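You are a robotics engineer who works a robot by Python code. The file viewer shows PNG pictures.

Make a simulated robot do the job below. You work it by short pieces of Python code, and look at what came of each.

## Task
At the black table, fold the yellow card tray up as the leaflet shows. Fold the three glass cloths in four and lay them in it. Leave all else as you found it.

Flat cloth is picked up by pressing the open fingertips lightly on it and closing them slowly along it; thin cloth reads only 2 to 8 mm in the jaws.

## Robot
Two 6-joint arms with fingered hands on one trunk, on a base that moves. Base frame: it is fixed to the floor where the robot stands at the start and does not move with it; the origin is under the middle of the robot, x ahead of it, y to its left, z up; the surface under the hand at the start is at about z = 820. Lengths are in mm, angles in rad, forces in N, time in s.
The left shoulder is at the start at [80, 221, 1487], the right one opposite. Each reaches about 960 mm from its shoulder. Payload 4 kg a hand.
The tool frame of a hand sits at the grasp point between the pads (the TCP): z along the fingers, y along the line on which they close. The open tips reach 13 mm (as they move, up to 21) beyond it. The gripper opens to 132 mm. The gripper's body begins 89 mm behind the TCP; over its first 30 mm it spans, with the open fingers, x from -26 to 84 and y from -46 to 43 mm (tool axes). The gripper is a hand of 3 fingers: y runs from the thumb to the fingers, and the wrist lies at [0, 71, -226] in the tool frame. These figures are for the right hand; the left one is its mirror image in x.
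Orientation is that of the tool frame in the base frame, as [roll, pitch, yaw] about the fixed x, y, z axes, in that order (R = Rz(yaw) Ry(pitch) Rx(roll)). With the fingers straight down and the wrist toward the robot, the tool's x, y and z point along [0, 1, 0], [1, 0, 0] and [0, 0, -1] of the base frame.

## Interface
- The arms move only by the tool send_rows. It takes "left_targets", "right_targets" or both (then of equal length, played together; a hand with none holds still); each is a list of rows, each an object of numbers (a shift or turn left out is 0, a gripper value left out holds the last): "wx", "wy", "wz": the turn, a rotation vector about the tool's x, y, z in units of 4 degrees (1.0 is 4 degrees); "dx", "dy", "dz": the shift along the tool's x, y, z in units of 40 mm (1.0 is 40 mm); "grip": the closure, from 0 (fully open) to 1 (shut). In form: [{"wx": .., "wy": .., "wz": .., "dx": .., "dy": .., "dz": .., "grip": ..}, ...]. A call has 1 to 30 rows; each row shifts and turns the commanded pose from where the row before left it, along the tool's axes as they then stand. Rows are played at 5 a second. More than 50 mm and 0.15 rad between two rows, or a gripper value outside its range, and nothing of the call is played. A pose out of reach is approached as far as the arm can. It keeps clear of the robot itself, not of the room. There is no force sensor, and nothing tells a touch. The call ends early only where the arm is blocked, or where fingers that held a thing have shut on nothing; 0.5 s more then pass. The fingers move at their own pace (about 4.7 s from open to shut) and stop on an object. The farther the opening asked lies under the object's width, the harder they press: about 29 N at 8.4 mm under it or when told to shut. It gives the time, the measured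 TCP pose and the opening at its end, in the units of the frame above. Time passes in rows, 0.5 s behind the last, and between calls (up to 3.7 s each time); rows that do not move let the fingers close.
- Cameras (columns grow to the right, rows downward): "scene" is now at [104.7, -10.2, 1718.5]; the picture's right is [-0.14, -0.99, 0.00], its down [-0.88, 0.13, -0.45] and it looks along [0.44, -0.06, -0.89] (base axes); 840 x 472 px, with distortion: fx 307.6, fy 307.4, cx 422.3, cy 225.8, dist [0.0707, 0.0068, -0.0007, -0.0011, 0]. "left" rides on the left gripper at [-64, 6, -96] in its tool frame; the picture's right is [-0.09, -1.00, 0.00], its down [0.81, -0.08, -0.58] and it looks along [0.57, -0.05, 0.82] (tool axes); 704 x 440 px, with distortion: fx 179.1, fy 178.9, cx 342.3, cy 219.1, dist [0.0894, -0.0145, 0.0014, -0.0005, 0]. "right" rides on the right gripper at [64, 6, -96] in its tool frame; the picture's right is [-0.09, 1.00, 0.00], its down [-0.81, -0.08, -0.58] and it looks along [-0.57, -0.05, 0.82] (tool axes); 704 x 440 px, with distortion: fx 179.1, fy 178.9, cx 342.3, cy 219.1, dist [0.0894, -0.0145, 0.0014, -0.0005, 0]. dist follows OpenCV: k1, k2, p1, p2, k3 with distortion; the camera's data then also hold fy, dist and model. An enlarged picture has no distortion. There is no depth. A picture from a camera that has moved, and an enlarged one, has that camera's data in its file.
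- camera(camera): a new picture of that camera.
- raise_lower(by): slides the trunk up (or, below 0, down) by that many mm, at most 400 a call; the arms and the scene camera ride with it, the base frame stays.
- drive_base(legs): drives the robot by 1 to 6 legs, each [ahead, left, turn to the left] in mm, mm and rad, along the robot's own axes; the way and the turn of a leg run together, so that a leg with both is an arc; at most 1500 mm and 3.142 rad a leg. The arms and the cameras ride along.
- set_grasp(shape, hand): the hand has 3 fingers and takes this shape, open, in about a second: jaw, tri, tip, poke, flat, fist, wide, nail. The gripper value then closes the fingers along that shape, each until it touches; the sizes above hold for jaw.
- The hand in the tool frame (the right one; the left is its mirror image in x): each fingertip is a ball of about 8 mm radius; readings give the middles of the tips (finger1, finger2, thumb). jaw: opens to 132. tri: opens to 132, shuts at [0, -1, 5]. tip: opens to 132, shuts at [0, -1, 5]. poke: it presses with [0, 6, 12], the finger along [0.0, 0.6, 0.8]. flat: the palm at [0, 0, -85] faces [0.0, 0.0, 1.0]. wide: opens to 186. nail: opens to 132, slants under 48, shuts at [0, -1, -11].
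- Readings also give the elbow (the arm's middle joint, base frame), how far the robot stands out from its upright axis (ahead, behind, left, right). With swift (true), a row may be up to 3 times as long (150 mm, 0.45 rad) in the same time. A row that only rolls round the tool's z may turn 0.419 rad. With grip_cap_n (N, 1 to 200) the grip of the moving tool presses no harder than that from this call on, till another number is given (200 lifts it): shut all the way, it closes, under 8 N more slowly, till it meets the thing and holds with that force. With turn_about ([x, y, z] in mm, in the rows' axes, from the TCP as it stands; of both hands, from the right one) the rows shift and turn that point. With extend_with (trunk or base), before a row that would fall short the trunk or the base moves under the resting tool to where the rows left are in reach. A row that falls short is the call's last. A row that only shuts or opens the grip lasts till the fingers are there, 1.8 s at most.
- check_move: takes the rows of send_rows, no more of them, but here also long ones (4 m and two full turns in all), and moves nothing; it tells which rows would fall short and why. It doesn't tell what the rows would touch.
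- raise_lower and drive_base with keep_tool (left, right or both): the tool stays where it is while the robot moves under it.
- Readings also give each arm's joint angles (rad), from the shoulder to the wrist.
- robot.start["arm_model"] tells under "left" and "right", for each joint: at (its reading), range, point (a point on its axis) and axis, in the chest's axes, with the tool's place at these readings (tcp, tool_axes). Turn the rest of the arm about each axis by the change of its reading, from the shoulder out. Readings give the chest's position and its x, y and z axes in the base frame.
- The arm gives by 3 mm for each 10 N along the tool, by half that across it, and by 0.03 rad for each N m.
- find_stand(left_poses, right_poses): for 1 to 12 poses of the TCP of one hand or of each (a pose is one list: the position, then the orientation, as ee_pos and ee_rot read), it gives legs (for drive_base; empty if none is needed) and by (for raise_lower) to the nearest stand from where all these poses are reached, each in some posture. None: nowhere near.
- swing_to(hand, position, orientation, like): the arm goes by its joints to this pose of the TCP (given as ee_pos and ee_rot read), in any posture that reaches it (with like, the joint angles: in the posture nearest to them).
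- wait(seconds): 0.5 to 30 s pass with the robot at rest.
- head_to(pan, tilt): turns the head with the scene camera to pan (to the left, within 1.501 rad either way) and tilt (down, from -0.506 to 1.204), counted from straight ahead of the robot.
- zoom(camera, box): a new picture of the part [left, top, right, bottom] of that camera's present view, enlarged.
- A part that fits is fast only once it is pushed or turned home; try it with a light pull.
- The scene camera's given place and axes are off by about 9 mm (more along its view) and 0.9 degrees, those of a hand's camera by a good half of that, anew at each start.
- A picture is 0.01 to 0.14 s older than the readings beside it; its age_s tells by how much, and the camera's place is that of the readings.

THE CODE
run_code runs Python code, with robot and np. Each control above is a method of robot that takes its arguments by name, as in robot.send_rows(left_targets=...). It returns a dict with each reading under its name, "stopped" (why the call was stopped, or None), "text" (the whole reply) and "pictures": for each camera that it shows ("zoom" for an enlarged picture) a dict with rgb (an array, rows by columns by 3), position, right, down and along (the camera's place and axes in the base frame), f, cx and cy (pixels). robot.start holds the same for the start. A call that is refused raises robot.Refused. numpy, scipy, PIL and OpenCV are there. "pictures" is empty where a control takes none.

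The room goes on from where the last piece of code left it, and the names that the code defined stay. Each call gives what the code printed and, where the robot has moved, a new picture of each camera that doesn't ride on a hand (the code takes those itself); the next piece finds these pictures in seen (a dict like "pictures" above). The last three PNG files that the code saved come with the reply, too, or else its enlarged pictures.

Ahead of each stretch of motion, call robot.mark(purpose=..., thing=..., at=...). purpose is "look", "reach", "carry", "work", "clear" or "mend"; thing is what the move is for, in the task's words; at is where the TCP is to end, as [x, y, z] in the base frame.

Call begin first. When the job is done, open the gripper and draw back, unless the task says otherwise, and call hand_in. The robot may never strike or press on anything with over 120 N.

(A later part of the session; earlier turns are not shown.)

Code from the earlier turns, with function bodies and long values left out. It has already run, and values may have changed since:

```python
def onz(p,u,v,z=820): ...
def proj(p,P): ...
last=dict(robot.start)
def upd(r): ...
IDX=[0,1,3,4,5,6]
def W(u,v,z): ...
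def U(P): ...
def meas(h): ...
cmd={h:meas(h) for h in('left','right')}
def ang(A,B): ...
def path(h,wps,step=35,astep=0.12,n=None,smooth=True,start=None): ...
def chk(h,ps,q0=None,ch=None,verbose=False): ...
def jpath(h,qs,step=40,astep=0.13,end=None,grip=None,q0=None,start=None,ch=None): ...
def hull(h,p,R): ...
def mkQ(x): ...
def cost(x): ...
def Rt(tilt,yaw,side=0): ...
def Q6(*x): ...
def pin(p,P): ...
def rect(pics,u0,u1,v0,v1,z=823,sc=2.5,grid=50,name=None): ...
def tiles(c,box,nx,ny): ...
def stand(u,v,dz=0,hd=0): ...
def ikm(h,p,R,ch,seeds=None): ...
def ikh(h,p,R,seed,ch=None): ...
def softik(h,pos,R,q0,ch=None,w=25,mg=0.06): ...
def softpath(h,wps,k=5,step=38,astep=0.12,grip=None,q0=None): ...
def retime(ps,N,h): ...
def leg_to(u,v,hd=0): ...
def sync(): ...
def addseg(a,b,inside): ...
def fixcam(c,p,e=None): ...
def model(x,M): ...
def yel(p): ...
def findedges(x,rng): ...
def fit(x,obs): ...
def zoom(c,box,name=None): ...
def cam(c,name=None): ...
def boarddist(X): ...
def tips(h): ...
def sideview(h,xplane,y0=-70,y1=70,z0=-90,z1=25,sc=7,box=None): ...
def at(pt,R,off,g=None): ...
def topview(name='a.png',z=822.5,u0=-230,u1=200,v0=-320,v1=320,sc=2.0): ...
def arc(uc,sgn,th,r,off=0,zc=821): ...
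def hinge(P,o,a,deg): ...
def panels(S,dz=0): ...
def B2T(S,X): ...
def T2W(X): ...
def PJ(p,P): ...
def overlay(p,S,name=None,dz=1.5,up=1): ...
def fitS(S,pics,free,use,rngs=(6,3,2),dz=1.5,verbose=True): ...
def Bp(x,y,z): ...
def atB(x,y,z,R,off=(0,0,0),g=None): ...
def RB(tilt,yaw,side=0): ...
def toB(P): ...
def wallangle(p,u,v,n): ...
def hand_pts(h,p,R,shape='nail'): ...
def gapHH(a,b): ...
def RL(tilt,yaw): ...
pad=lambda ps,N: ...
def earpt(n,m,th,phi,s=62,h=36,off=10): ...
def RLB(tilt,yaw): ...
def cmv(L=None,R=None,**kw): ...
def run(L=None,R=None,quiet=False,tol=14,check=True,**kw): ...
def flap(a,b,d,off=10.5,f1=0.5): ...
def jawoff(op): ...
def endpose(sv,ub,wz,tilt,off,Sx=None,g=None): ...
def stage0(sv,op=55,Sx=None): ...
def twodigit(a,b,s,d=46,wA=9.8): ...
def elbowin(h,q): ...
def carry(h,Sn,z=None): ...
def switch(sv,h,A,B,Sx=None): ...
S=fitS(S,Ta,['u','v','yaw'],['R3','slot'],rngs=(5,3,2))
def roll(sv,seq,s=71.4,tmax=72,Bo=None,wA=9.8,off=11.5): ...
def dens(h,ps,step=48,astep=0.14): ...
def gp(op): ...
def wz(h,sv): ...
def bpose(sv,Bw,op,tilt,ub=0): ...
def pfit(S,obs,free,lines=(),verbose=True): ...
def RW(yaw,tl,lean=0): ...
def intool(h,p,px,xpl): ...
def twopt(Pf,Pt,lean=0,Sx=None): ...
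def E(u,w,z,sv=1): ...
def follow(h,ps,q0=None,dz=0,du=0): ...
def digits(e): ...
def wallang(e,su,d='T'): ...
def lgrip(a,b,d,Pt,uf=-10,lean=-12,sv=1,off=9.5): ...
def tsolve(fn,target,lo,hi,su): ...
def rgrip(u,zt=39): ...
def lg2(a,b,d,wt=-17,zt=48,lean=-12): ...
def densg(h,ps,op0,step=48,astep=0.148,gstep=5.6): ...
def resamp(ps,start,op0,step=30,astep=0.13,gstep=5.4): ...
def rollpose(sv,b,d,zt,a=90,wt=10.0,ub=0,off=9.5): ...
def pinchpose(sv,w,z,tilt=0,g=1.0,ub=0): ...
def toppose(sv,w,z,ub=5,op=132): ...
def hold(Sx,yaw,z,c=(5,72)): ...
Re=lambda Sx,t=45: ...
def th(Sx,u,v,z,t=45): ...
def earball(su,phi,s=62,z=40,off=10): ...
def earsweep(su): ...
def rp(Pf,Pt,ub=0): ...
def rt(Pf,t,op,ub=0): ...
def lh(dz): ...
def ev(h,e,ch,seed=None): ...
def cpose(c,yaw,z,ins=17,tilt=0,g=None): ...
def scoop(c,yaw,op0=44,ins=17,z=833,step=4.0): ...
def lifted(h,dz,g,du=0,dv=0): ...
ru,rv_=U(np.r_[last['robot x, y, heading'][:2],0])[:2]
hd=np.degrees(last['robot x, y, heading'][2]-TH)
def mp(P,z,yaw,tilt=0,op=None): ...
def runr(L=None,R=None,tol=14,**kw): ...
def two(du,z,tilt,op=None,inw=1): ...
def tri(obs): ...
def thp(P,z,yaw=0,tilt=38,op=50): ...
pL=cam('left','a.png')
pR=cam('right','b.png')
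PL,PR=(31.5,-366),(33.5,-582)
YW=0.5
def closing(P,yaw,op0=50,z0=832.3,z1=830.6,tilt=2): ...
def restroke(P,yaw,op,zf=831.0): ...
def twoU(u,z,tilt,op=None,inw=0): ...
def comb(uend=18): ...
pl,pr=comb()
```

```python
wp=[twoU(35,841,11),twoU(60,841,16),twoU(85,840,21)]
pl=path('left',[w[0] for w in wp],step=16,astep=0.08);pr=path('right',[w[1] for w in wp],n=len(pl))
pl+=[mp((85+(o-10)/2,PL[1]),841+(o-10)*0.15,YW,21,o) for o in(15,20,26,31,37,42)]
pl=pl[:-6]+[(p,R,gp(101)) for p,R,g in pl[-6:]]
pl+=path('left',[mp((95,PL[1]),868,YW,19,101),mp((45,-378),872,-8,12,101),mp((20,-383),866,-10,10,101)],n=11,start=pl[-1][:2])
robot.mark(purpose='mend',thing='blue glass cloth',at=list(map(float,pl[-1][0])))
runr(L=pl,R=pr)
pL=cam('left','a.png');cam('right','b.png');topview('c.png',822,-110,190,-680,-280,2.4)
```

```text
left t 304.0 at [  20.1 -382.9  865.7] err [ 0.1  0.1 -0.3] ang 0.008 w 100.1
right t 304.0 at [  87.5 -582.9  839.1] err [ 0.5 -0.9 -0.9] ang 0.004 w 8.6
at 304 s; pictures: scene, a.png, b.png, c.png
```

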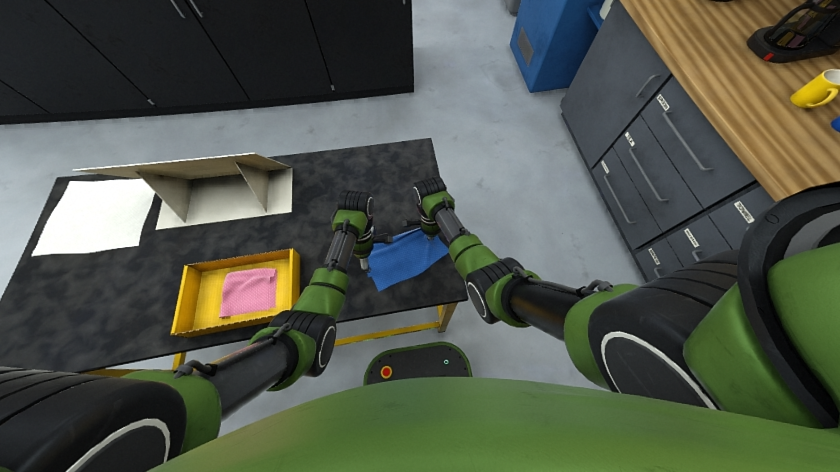

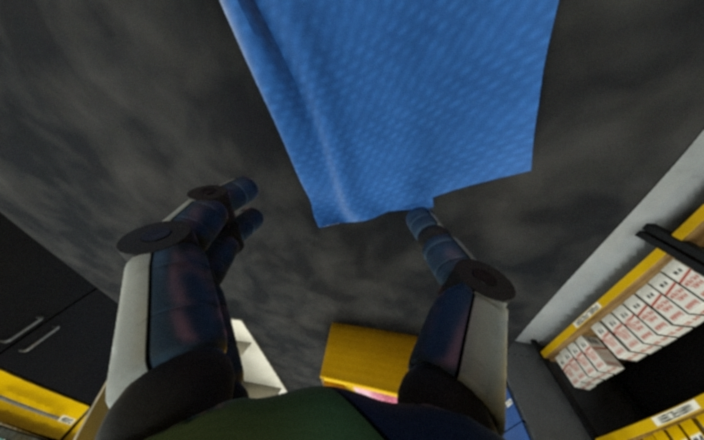

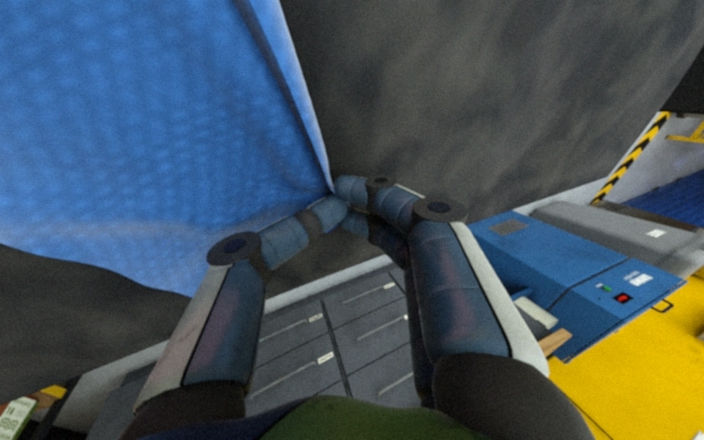

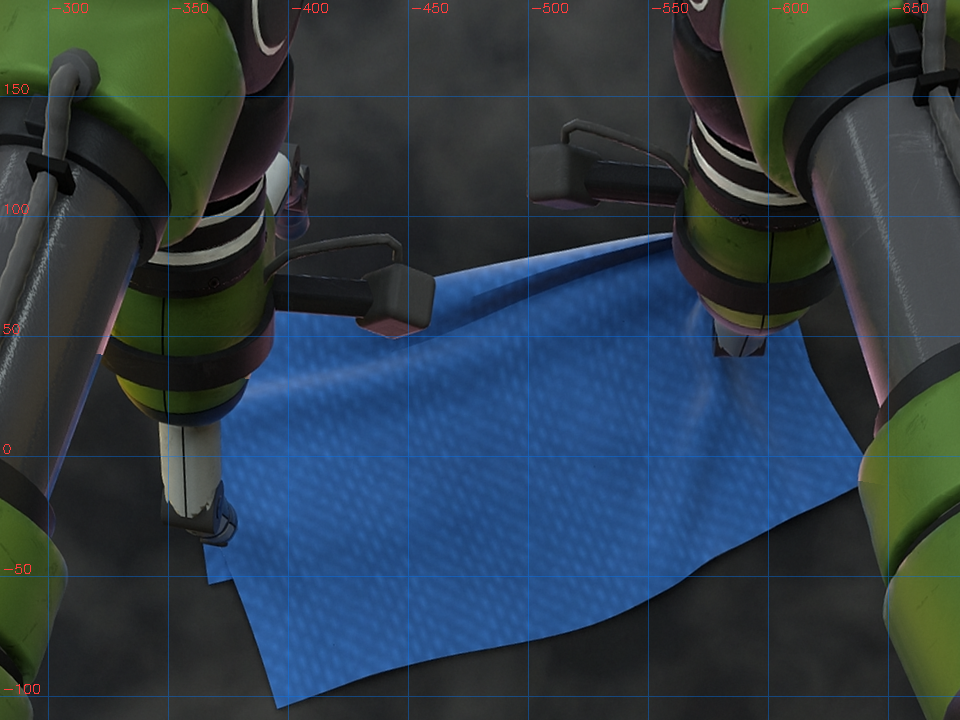

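```python
import inspect
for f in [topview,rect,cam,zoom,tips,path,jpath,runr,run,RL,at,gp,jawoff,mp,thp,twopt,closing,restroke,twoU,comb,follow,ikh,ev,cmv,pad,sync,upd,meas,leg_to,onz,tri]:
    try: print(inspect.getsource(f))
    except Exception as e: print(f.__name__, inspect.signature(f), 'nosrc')
print(last['text'] if 'text' in last else last.keys())
```

```text
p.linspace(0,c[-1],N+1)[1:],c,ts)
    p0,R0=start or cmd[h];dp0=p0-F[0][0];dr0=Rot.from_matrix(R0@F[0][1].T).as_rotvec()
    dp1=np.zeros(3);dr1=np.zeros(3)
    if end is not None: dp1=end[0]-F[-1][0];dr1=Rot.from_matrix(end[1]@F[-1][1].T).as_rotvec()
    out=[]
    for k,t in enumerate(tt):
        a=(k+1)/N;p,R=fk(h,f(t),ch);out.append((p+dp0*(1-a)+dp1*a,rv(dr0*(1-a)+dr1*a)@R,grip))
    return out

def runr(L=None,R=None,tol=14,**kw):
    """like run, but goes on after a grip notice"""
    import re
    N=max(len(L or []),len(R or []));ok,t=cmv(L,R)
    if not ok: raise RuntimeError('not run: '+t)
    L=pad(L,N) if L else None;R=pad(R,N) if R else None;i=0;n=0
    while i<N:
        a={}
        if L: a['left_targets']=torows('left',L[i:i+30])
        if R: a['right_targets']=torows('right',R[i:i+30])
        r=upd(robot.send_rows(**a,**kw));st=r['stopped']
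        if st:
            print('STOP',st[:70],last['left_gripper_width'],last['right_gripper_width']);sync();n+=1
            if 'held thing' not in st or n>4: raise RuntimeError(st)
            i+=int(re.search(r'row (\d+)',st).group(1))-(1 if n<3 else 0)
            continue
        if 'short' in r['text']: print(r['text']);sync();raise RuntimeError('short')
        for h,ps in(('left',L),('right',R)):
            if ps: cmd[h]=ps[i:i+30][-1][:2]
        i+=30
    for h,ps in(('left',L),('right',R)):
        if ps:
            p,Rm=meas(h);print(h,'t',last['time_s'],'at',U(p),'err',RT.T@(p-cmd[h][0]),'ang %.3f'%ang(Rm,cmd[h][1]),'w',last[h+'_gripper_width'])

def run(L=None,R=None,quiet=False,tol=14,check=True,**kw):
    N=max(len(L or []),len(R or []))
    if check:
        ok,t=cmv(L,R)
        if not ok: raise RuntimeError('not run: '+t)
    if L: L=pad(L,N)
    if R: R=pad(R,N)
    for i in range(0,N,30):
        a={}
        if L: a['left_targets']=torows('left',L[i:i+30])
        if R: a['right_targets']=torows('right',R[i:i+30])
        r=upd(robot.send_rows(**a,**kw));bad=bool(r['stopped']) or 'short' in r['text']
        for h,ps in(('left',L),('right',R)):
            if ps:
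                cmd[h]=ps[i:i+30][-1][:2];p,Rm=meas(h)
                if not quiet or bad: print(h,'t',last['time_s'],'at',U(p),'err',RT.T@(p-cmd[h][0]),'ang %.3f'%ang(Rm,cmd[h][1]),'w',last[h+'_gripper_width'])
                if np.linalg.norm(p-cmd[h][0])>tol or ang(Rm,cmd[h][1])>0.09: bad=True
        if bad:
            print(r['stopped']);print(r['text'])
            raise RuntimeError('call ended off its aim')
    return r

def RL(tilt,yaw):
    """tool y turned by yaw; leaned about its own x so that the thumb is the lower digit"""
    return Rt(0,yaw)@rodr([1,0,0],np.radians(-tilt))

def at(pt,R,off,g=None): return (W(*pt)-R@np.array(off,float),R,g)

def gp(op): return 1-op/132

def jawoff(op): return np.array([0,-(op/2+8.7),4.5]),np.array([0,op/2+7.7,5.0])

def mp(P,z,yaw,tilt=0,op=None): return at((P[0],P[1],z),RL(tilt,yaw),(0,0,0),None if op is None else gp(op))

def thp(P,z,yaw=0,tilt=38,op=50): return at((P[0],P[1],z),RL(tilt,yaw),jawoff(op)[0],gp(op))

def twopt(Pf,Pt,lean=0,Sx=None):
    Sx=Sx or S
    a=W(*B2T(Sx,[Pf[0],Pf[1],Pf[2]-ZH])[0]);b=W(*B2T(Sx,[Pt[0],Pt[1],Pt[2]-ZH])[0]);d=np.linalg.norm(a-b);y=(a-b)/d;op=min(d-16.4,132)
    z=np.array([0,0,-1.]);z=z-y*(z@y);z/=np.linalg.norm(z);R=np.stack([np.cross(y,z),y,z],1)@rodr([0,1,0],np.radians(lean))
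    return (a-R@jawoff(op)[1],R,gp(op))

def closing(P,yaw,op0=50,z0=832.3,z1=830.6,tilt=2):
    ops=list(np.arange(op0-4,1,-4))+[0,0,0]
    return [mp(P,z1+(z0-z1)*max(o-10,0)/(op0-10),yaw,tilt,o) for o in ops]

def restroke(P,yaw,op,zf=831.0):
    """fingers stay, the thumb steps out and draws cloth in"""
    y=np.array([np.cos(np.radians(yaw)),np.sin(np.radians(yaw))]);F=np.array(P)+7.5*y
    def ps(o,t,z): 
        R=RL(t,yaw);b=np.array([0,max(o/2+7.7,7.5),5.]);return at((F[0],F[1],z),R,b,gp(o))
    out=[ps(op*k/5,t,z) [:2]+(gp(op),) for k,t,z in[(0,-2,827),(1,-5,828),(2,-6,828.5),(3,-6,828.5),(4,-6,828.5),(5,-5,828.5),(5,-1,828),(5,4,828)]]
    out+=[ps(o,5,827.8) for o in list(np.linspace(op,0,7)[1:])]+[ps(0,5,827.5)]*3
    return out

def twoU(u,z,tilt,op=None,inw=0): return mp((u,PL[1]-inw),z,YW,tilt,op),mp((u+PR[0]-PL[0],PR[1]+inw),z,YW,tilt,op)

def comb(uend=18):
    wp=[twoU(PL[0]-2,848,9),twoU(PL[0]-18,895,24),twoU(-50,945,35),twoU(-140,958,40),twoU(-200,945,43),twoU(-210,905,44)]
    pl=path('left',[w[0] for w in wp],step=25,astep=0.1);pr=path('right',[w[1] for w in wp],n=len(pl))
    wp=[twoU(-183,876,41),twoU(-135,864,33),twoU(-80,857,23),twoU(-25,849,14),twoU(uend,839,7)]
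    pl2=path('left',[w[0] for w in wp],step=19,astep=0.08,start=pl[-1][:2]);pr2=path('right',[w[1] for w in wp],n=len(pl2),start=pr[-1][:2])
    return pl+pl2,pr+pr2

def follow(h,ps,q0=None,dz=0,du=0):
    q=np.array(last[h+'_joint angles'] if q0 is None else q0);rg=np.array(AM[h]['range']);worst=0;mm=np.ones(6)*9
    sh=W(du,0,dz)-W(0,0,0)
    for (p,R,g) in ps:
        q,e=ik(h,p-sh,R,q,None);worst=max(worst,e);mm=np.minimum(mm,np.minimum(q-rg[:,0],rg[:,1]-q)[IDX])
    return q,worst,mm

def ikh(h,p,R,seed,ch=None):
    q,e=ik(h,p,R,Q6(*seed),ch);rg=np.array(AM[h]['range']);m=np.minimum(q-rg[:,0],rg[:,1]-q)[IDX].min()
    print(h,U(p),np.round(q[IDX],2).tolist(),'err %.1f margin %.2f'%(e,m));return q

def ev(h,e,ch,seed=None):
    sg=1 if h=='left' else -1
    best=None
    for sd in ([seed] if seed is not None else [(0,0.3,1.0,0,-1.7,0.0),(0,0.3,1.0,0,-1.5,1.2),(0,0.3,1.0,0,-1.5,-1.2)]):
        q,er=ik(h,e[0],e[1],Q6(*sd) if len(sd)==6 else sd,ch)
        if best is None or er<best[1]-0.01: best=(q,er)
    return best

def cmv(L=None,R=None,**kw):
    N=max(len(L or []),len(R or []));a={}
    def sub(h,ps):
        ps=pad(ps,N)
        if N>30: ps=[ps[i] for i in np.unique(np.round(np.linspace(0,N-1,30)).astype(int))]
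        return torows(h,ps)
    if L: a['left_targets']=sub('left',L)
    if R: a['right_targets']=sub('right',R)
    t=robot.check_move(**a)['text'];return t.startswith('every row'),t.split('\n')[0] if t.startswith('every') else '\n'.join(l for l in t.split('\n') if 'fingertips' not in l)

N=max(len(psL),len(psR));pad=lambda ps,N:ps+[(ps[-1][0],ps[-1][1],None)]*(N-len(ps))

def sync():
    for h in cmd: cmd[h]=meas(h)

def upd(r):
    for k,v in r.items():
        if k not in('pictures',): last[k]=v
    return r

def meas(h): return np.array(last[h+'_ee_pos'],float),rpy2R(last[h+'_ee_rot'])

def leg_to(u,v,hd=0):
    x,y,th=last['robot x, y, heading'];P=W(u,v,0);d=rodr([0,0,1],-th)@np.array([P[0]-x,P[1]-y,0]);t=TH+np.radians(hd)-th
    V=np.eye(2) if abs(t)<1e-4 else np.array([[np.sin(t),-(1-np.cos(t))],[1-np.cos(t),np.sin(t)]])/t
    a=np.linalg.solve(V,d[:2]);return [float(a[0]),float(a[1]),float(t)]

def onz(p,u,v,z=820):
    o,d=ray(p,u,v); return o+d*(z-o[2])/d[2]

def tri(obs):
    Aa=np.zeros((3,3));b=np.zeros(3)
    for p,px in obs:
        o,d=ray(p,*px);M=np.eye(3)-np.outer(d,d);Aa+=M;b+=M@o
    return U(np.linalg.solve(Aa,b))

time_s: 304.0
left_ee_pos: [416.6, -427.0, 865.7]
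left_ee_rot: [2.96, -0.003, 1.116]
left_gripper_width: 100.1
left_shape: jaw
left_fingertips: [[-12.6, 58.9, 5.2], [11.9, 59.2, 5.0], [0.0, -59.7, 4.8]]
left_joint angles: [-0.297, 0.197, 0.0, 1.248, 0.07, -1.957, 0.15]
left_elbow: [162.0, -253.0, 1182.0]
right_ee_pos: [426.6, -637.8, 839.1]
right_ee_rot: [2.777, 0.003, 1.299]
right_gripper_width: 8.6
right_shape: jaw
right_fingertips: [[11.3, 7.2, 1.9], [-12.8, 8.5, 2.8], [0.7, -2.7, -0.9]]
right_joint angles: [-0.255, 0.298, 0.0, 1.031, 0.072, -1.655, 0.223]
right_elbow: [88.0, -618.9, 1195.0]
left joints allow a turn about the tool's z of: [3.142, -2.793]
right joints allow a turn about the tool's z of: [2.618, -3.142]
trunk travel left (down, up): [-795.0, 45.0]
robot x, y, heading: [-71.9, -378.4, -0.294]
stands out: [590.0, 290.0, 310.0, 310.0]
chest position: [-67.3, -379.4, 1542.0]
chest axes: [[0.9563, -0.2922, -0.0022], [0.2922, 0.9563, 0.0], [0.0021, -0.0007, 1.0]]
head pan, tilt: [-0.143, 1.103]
at 304 s; pictures: none, as the robot has not moved
```

```python
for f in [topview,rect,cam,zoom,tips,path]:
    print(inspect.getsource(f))
topview('a',822,-200,200,-720,-280,2.2)
cam('left','b');cam('right','c')
print(tips('left'),tips('right'))
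```

```text
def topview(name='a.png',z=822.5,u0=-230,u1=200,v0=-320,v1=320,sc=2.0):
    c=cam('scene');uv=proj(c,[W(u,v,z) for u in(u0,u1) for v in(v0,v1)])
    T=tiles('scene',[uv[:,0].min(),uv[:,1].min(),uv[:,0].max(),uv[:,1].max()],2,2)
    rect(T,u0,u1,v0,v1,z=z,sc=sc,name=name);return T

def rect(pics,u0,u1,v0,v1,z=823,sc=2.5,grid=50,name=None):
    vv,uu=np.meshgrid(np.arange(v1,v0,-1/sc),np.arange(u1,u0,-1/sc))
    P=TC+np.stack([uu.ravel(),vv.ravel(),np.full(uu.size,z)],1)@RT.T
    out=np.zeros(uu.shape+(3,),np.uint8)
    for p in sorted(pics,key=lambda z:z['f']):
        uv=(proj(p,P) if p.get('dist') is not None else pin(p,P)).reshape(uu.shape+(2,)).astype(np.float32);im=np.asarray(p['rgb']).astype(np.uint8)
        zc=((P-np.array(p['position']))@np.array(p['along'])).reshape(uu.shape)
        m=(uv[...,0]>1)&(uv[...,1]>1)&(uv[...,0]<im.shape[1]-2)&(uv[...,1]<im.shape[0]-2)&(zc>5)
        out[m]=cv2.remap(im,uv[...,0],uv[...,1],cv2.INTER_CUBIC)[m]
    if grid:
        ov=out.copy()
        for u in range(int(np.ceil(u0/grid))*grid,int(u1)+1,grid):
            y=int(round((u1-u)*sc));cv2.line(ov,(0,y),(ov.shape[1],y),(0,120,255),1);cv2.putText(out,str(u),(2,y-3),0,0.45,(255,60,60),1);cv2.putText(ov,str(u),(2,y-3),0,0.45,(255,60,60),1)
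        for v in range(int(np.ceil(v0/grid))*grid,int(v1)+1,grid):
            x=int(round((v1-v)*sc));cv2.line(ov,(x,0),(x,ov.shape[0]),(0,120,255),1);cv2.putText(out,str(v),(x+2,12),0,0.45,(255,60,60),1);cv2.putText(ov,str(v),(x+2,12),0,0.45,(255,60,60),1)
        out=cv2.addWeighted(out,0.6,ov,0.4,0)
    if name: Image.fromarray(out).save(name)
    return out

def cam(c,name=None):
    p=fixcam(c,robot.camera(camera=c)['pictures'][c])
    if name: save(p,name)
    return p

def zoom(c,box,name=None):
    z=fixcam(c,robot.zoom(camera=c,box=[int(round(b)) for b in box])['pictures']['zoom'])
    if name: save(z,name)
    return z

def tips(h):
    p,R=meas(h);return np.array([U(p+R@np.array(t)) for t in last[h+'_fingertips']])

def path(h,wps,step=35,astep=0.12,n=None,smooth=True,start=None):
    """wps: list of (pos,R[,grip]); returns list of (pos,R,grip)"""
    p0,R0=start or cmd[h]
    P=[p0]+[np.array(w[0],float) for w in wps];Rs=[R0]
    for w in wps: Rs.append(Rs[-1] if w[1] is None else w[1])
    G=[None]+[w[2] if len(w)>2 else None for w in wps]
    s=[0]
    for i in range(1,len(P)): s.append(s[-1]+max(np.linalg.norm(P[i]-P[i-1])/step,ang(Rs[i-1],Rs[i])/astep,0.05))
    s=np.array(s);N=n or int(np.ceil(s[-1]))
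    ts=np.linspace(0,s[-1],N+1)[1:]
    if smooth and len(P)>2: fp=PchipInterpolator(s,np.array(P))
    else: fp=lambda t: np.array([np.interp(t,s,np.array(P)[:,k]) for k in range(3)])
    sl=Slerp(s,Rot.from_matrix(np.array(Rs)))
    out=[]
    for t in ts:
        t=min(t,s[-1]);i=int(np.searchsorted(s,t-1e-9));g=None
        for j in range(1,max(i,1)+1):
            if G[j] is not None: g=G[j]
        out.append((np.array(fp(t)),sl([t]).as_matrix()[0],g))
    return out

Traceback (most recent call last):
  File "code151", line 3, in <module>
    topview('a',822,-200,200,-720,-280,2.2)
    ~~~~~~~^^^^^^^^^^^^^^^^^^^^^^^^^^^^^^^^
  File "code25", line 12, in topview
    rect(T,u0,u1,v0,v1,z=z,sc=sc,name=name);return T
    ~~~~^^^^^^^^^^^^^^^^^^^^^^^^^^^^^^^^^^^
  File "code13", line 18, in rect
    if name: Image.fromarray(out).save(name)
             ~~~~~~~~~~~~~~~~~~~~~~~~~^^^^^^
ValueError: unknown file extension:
at 304 s; pictures: 839_zoom.png, 840_zoom.png, 841_zoom.png
```

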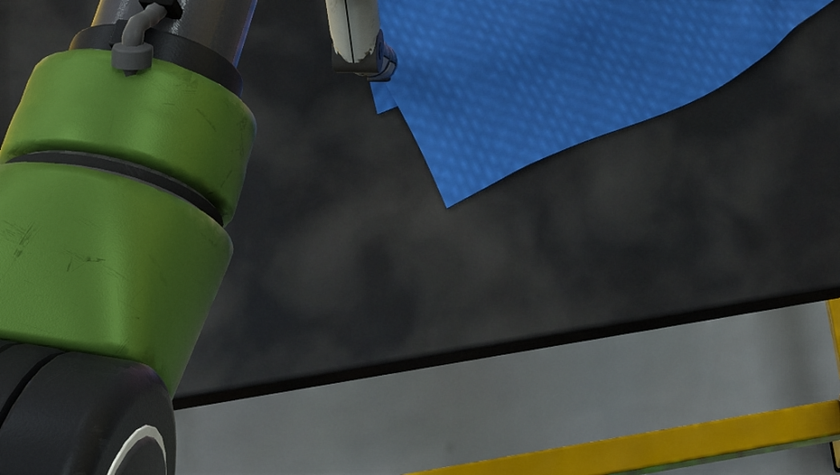

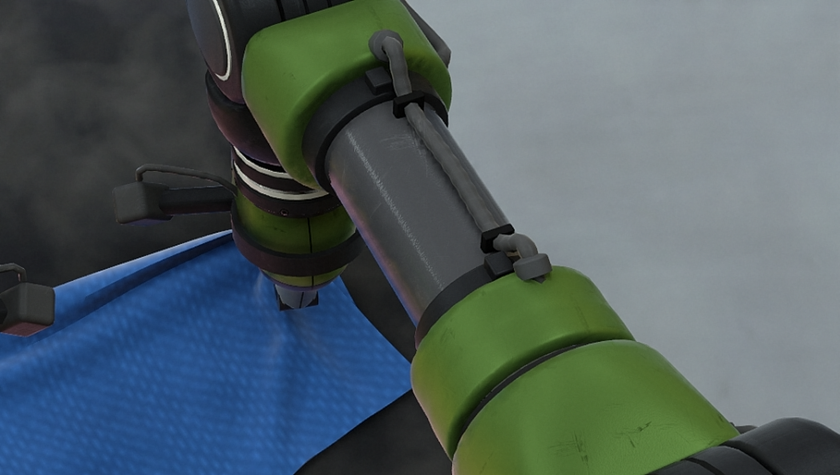

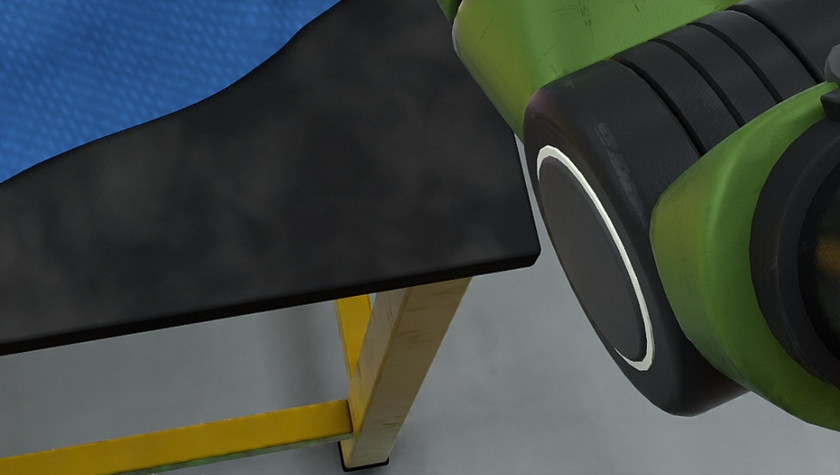

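```python
topview('a.png',822,-200,200,-720,-280,2.2)
cam('left','b.png');cam('right','c.png')
print(tips('left'),tips('right'))
```

```text
[[  75.8 -405.7  871.2]
 [  80.4 -381.6  871.5]
 [ -36.9 -372.7  850.2]] [[  94.9 -571.5  839.9]
 [  96.5 -595.6  839.6]
 [  84.7 -582.2  839. ]]
at 304 s; pictures: a.png, b.png, c.png
```

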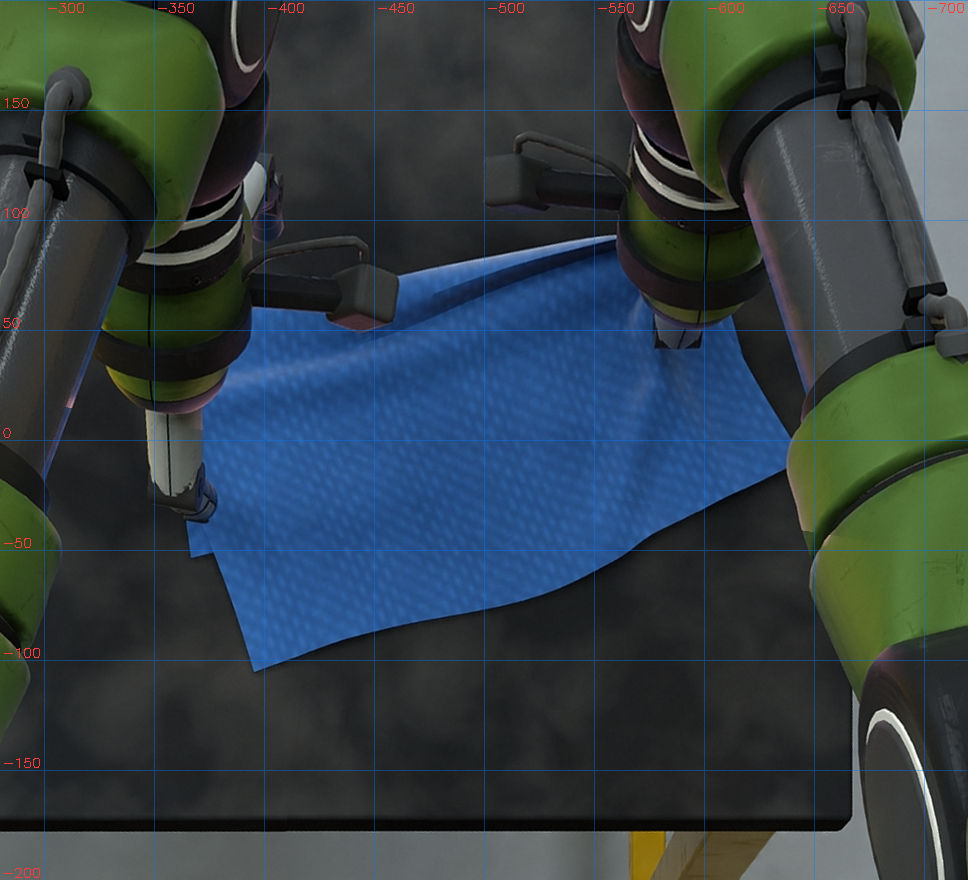

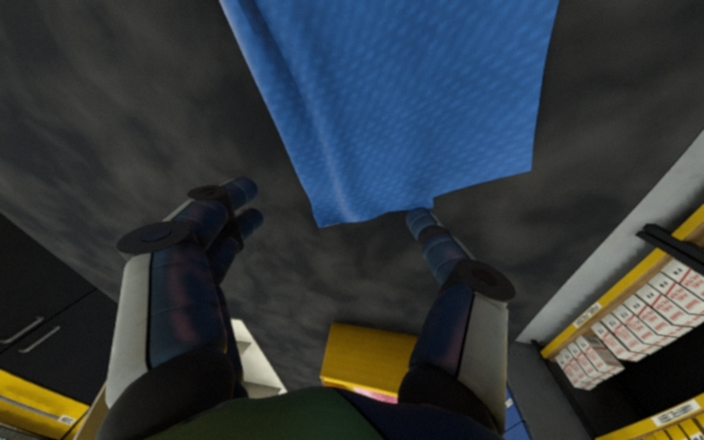

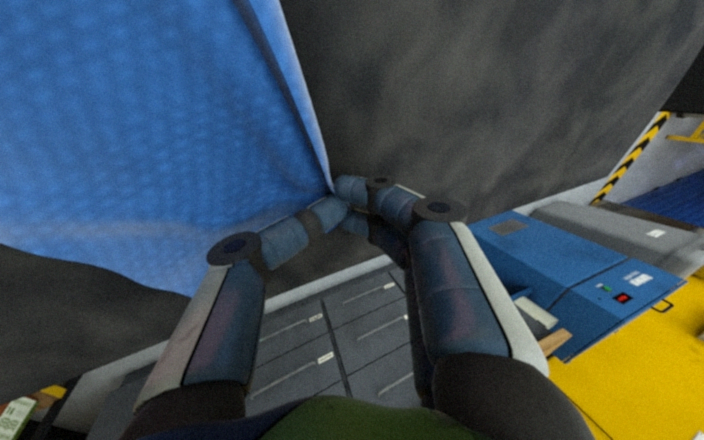

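```python
pl_=cam('left');zl=zoom('left',(280,120,560,295),'b.png')
rect([pl_,zl],-130,90,-470,-320,z=821,sc=5,grid=10,name='a.png')
S0=dict(S,u=0,v=0,yaw=0)
for du,dz in[(0,0),(0,45),(-40,0),(-40,30),(-60,0)]:
    ch=stand(ru+du,rv_,55+dz,hd) if False else None
    for Pf in[(8,-378,829.5),(62,-362,829.5)]:
        e=twopt(Pf,(-47,-371,826),0,S0)
        q,w,mm=follow('left',[e],dz=dz,du=du)
        print(du,dz,Pf,np.round(q[IDX],2),'%.1f'%w,np.round(mm.min(),2))
```

```text
0 0 (8, -378, 829.5) [-0.3  0.2  1.1  0.1 -1.9  0.2] 0.0 0.06
0 0 (62, -362, 829.5) [-0.2  0.3  1.   0.2 -1.9  0.3] 0.0 0.1
0 45 (8, -378, 829.5) [-0.3  0.3  0.9  0.1 -1.8  0.2] 0.0 0.23
0 45 (62, -362, 829.5) [-0.2  0.4  0.7  0.2 -1.7  0.3] 0.0 0.3
-40 0 (8, -378, 829.5) [-0.3  0.3  0.9  0.1 -1.9  0.1] 0.0 0.11
-40 0 (62, -362, 829.5) [-0.2  0.5  0.7  0.2 -1.8  0.3] 0.0 0.18
-40 30 (8, -378, 829.5) [-0.3  0.4  0.7  0.1 -1.8  0.1] 0.0 0.25
-40 30 (62, -362, 829.5) [-0.2  0.6  0.4  0.2 -1.6  0.2] 0.0 0.36
-60 0 (8, -378, 829.5) [-0.2  0.4  0.8  0.1 -1.9  0.1] 0.0 0.15
-60 0 (62, -362, 829.5) [-0.2  0.6  0.5  0.2 -1.8  0.3] 0.0 0.25
at 304 s; pictures: b.png, a.png
```

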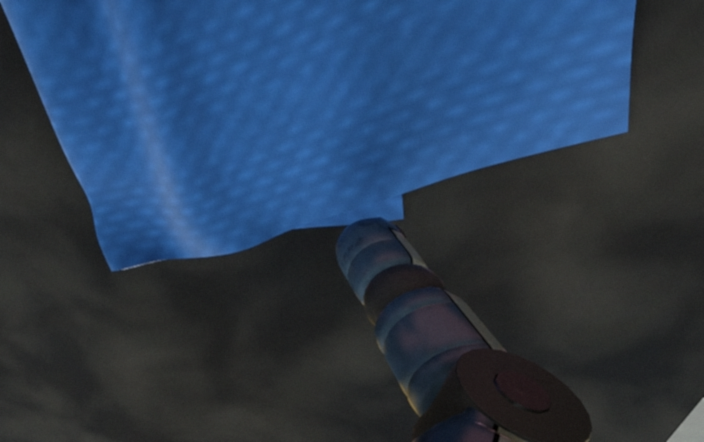

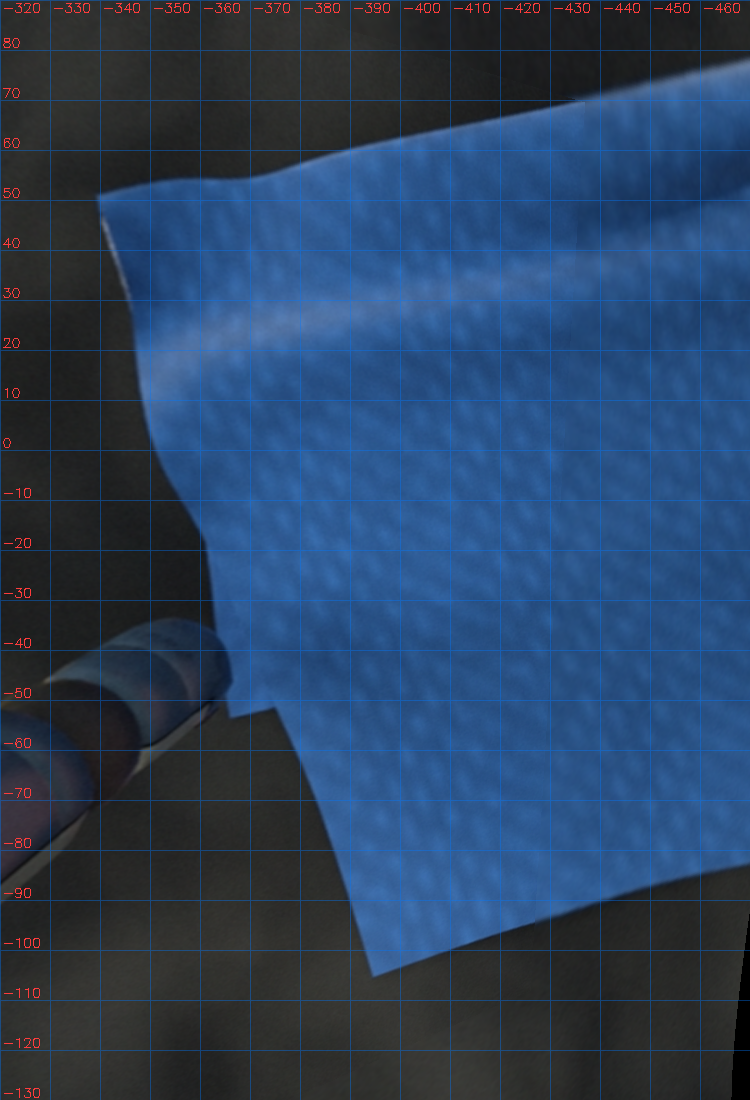

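```python
PT=(-49,-368.7,826.0);PF=(2,-374,829.3)
e=twopt(PF,PT,0,S0)
e1=(e[0]+np.array([0,0,9.]),e[1],e[2])
robot.mark(purpose='mend',thing='blue glass cloth',at=[float(x) for x in e[0]])
ps=path('left',[e1],n=12)
ps=[(p,R,e[2]) for p,R,g in ps]
print(cmv(ps,None))
runr(L=ps)
print(tips('left'))
pl_=cam('left');zl=zoom('left',(280,140,500,278),'b.png')
rect([pl_,zl],-130,90,-470,-320,z=821,sc=5,grid=10,name='a.png')
```

```text
(True, 'every row is in reach')
left t 307.1 at [ -24.1 -371.4  840.2] err [-0.8 -0.  -1.5] ang 0.005 w 34.3
[[  -0.5 -385.4  836.8]
 [   2.4 -362.8  835.5]
 [ -49.4 -368.5  835.2]]
at 307 s; pictures: scene, b.png, a.png
```

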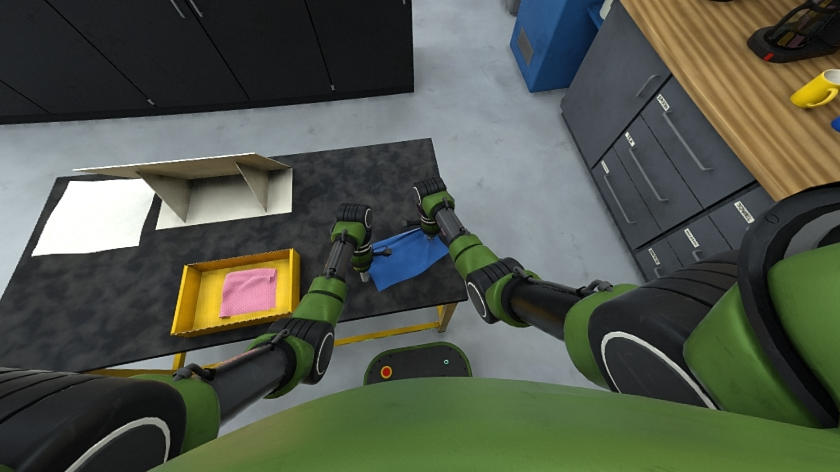

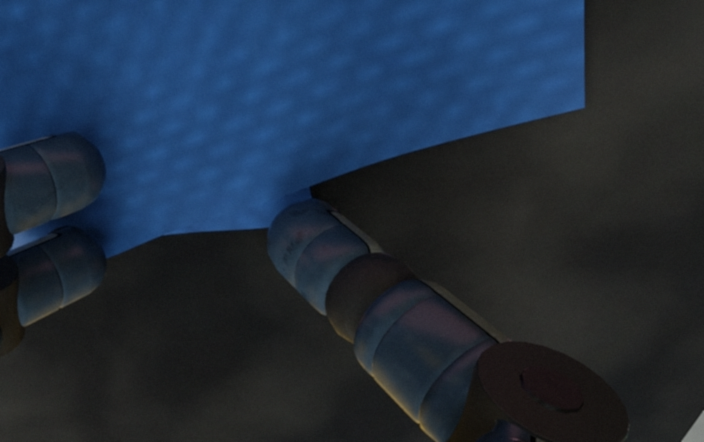

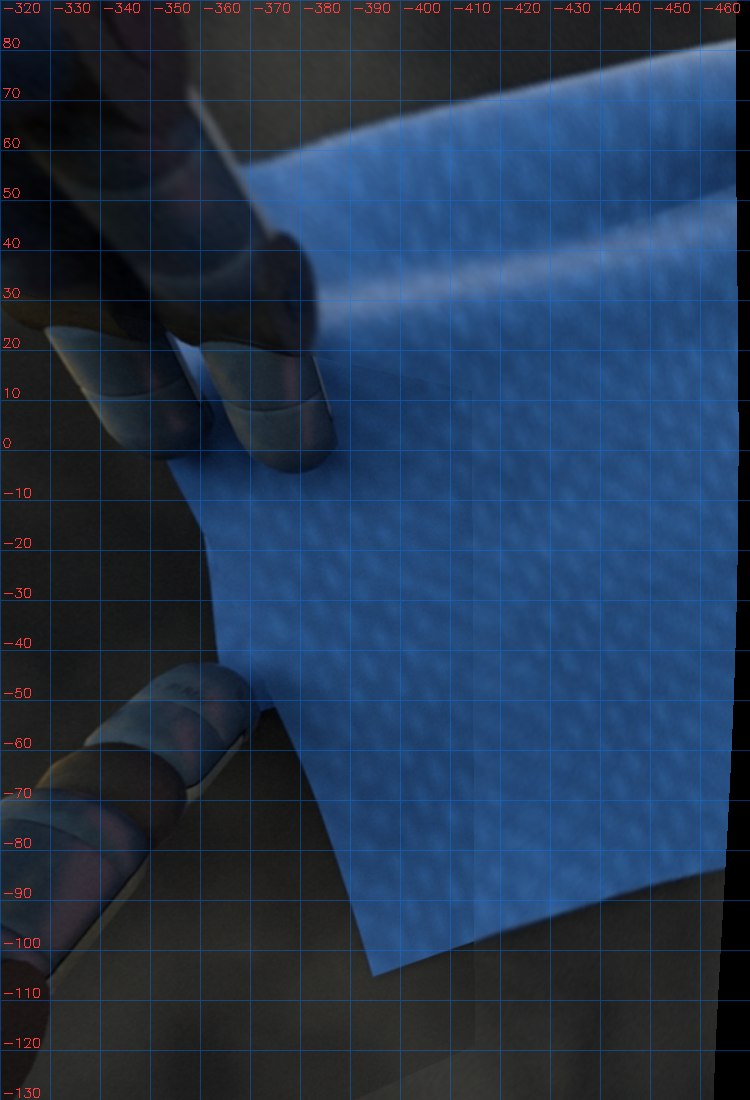

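```python
PT=(-48.5,-368.3,826.3);F0=np.array([2,-374,829.8]);F1=np.array([53,-359,829.8])
e=twopt(F0,PT,0,S0)
ps=path('left',[e],n=2)+[e]
fs=[F0+(F1-F0)*k/14 for k in range(1,15)]
st=[twopt(f,PT,0,S0) for f in fs]
robot.mark(purpose='mend',thing='blue glass cloth',at=[float(x) for x in st[-1][0]])
runr(L=ps+st[:6])
print(tips('left'))
pl_=cam('left');zl=zoom('left',(260,120,520,283),'b.png')
rect([pl_,zl],-130,90,-470,-320,z=821,sc=5,grid=10,name='a.png')
```

```text
left t 309.4 at [ -10.7 -368.4  836.5] err [ 1.4 -0.5  3.4] ang 0.004 w 58.7
[[  25.5 -380.3  833.2]
 [  25.3 -355.4  833.7]
 [ -50.  -368.5  831.4]]
at 309 s; pictures: scene, b.png, a.png
```

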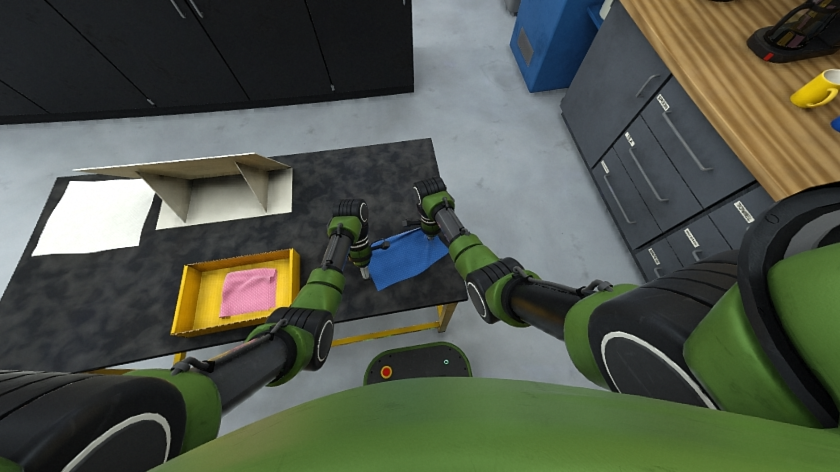

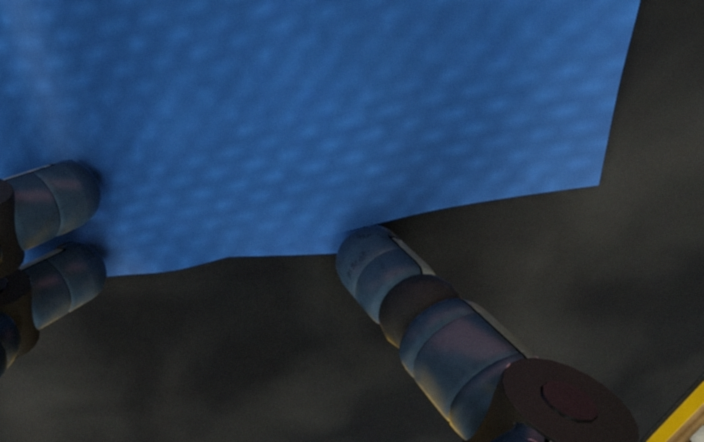

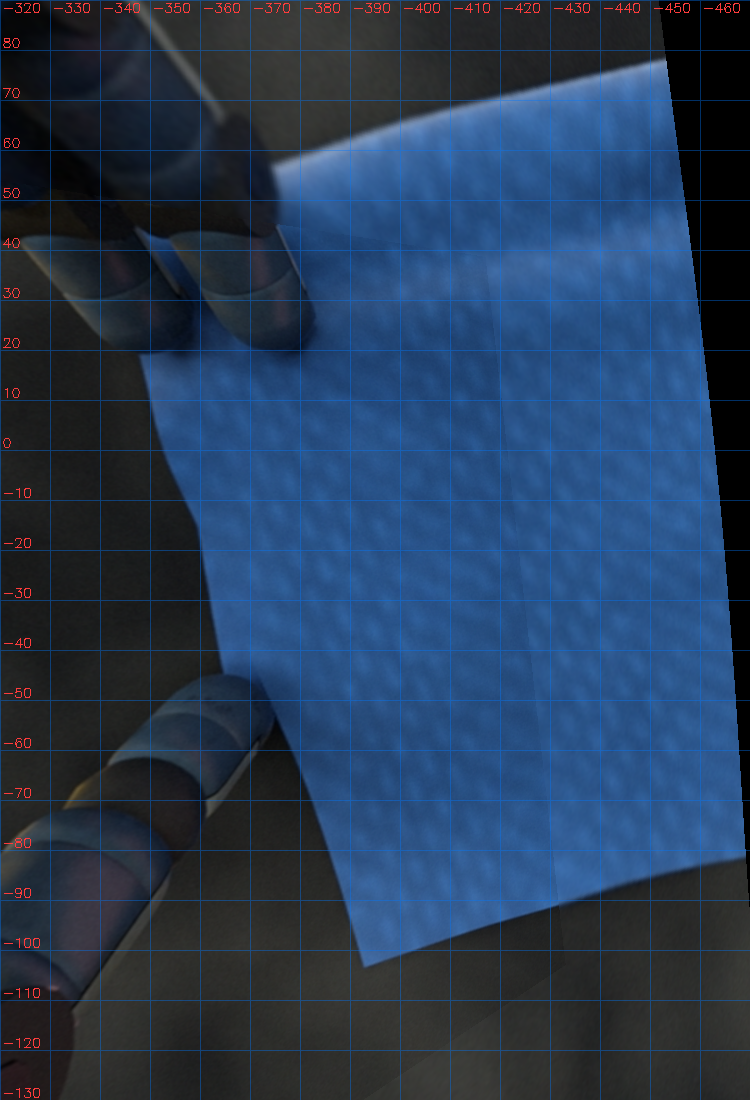

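```python
print(last['left_fingertips'],last['left_gripper_width'])
p,R=meas('left');print(np.degrees(np.arcsin(R[2,1])),np.degrees(np.arcsin(cmd['left'][1][2,1])))
zoom('left',(385,190,465,240),'a.png');zoom('left',(250,165,350,228),'b.png')
c=cam('scene');uv=proj(c,[W(-30,-375,830)])[0];zoom('scene',(uv[0]-35,uv[1]-20,uv[0]+35,uv[1]+20),'c.png')
```

```text
[[-12.4, 35.9, 4.9], [12.5, 36.0, 4.4], [0.4, -39.5, 3.3]] 58.7
2.61226662749713 2.769165505038553
at 309 s; pictures: a.png, b.png, c.png
```

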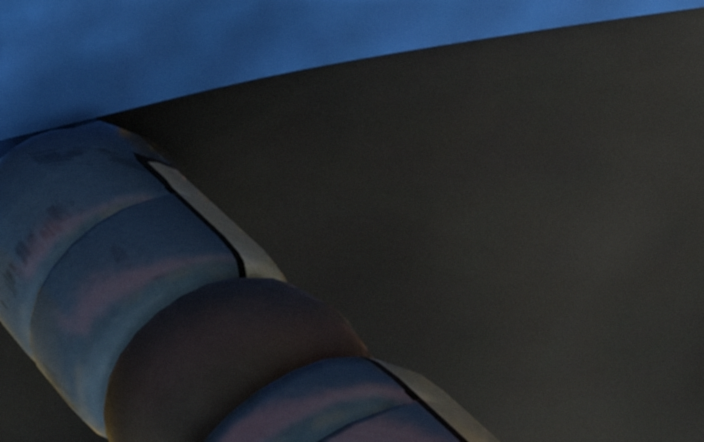

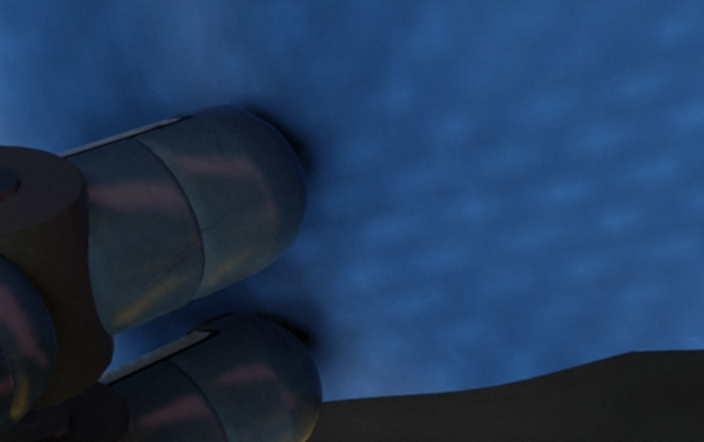

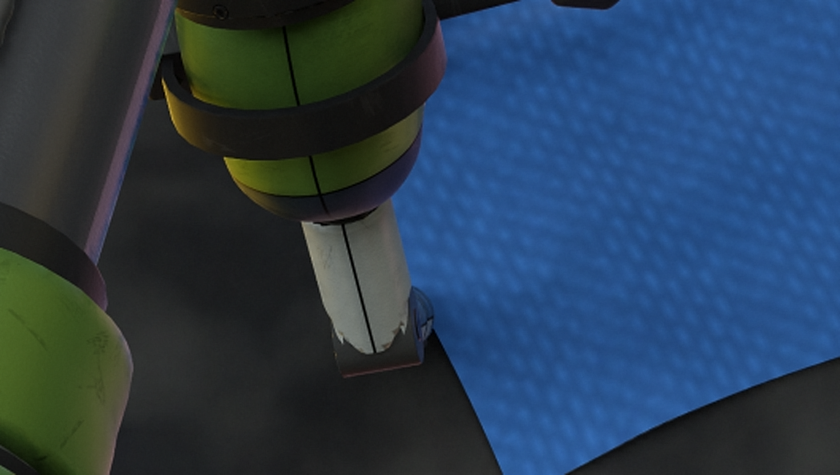

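```python
PT=(-48.5,-367.3,828.0)
def Fk(k,z): f=F0+(F1-F0)*k/14;return (f[0],f[1],z)
ps=[twopt(Fk(6,827.2),PT,0,S0)]*2
runr(L=ps);print(tips('left'),last['left_fingertips'])
runr(L=[twopt(Fk(k,827.2),PT,0,S0) for k in(7,8,9)])
print(tips('left'),last['left_fingertips'])
pl_=cam('left');zl=zoom('left',(260,120,520,283),'b.png')
rect([pl_,zl],-130,90,-470,-320,z=821,sc=5,grid=10,name='a.png')
```

```text
left t 310.5 at [  -9.9 -367.9  835. ] err [ 1.8 -0.4  2.4] ang 0.013 w 43.1
[[  17.3 -380.4  830.3]
 [  16.8 -355.3  830.8]
 [ -40.7 -368.   831.4]] [[-12.3, 27.3, 4.7], [12.8, 26.6, 4.2], [-0.3, -30.8, 3.6]]
left t 311.7 at [  -6.4 -366.1  834.8] err [-0.  -0.3  2.2] ang 0.020 w 72.8
[[  41.  -376.3  830. ]
 [  39.3 -351.7  830.1]
 [ -50.4 -367.6  830.7]] [[-11.9, 46.9, 5.3], [12.7, 46.1, 5.2], [0.2, -44.1, 3.6]]
at 312 s; pictures: scene, b.png, a.png
```

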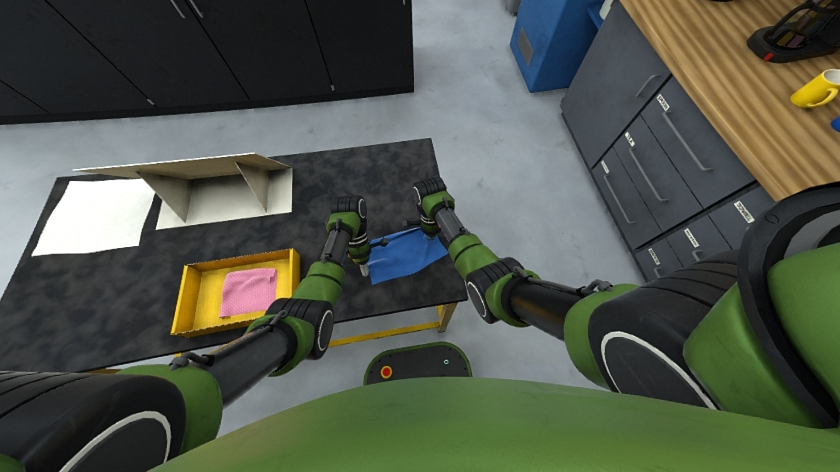

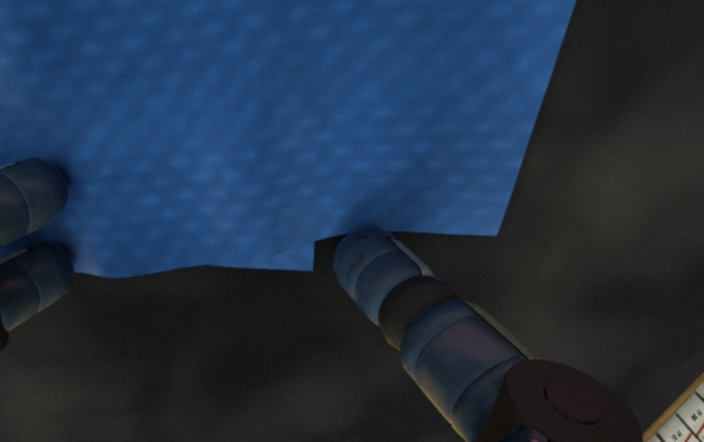

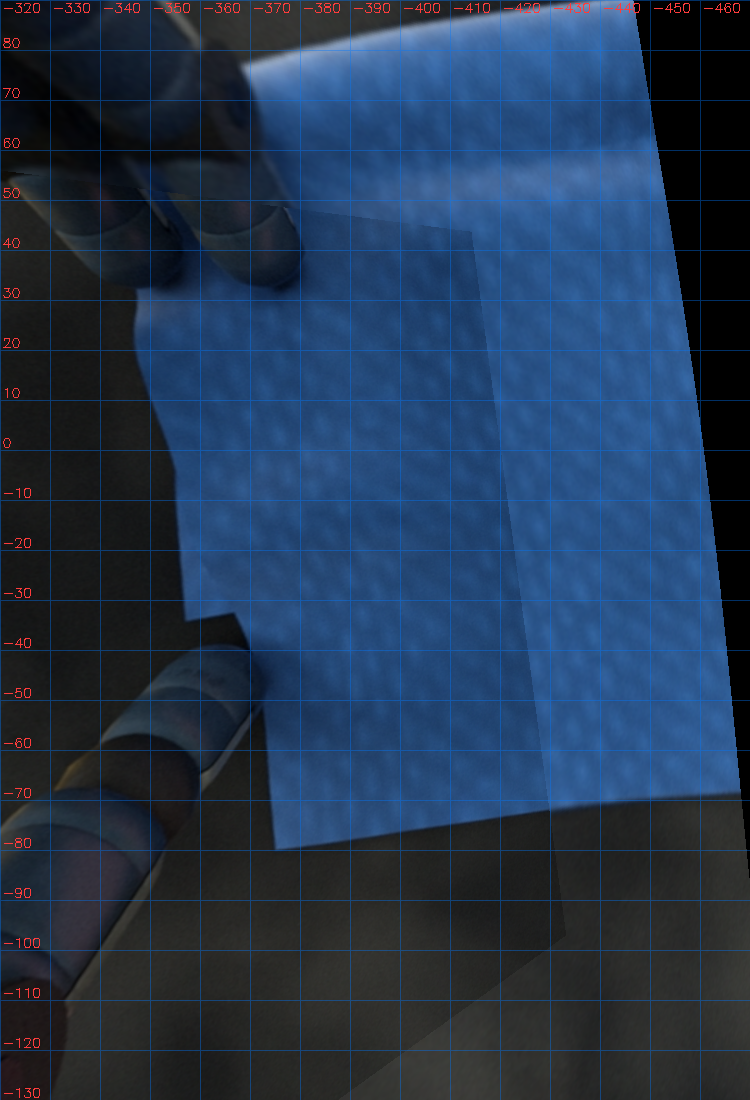

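```python
off=(0,-45,3.8)
def tp(u,v,z,t=14,yaw=3): return at((u,v,z),RL(t,yaw),off,None)
wp=[tp(-52,-369,839,7),tp(-66,-387,837,13),tp(-69,-391,827.5)]
ps=path('left',wp,step=9,astep=0.07)
ps+=[tp(-69+33*k/6,-391+13*k/6,827.5) for k in range(0,7)]
robot.mark(purpose='mend',thing='blue glass cloth',at=[float(x) for x in ps[-1][0]])
print(len(ps));runr(L=ps);print(tips('left'),last['left_fingertips'])
pl_=cam('left');zl=zoom('left',(240,60,560,260),'b.png')
rect([pl_,zl],-110,120,-520,-320,z=821,sc=4,grid=10,name='a.png')
topview('c.png',822,-200,200,-720,-280,2.2);
```

```text
13
STOP stopped in row 4 (left hand): the held thing left the tool; the comman 64.9 8.6
left t 316.0 at [   6.4 -376.2  844.3] err [-0.3 -0.4  2.2] ang 0.007 w 66.2
[[  47.9 -386.6  849.5]
 [  46.6 -362.5  849.2]
 [ -33.7 -376.9  830.3]] [[-12.6, 40.9, 4.6], [11.5, 40.9, 4.9], [1.5, -42.3, 4.2]]
at 316 s; pictures: scene, b.png, a.png, c.png
```

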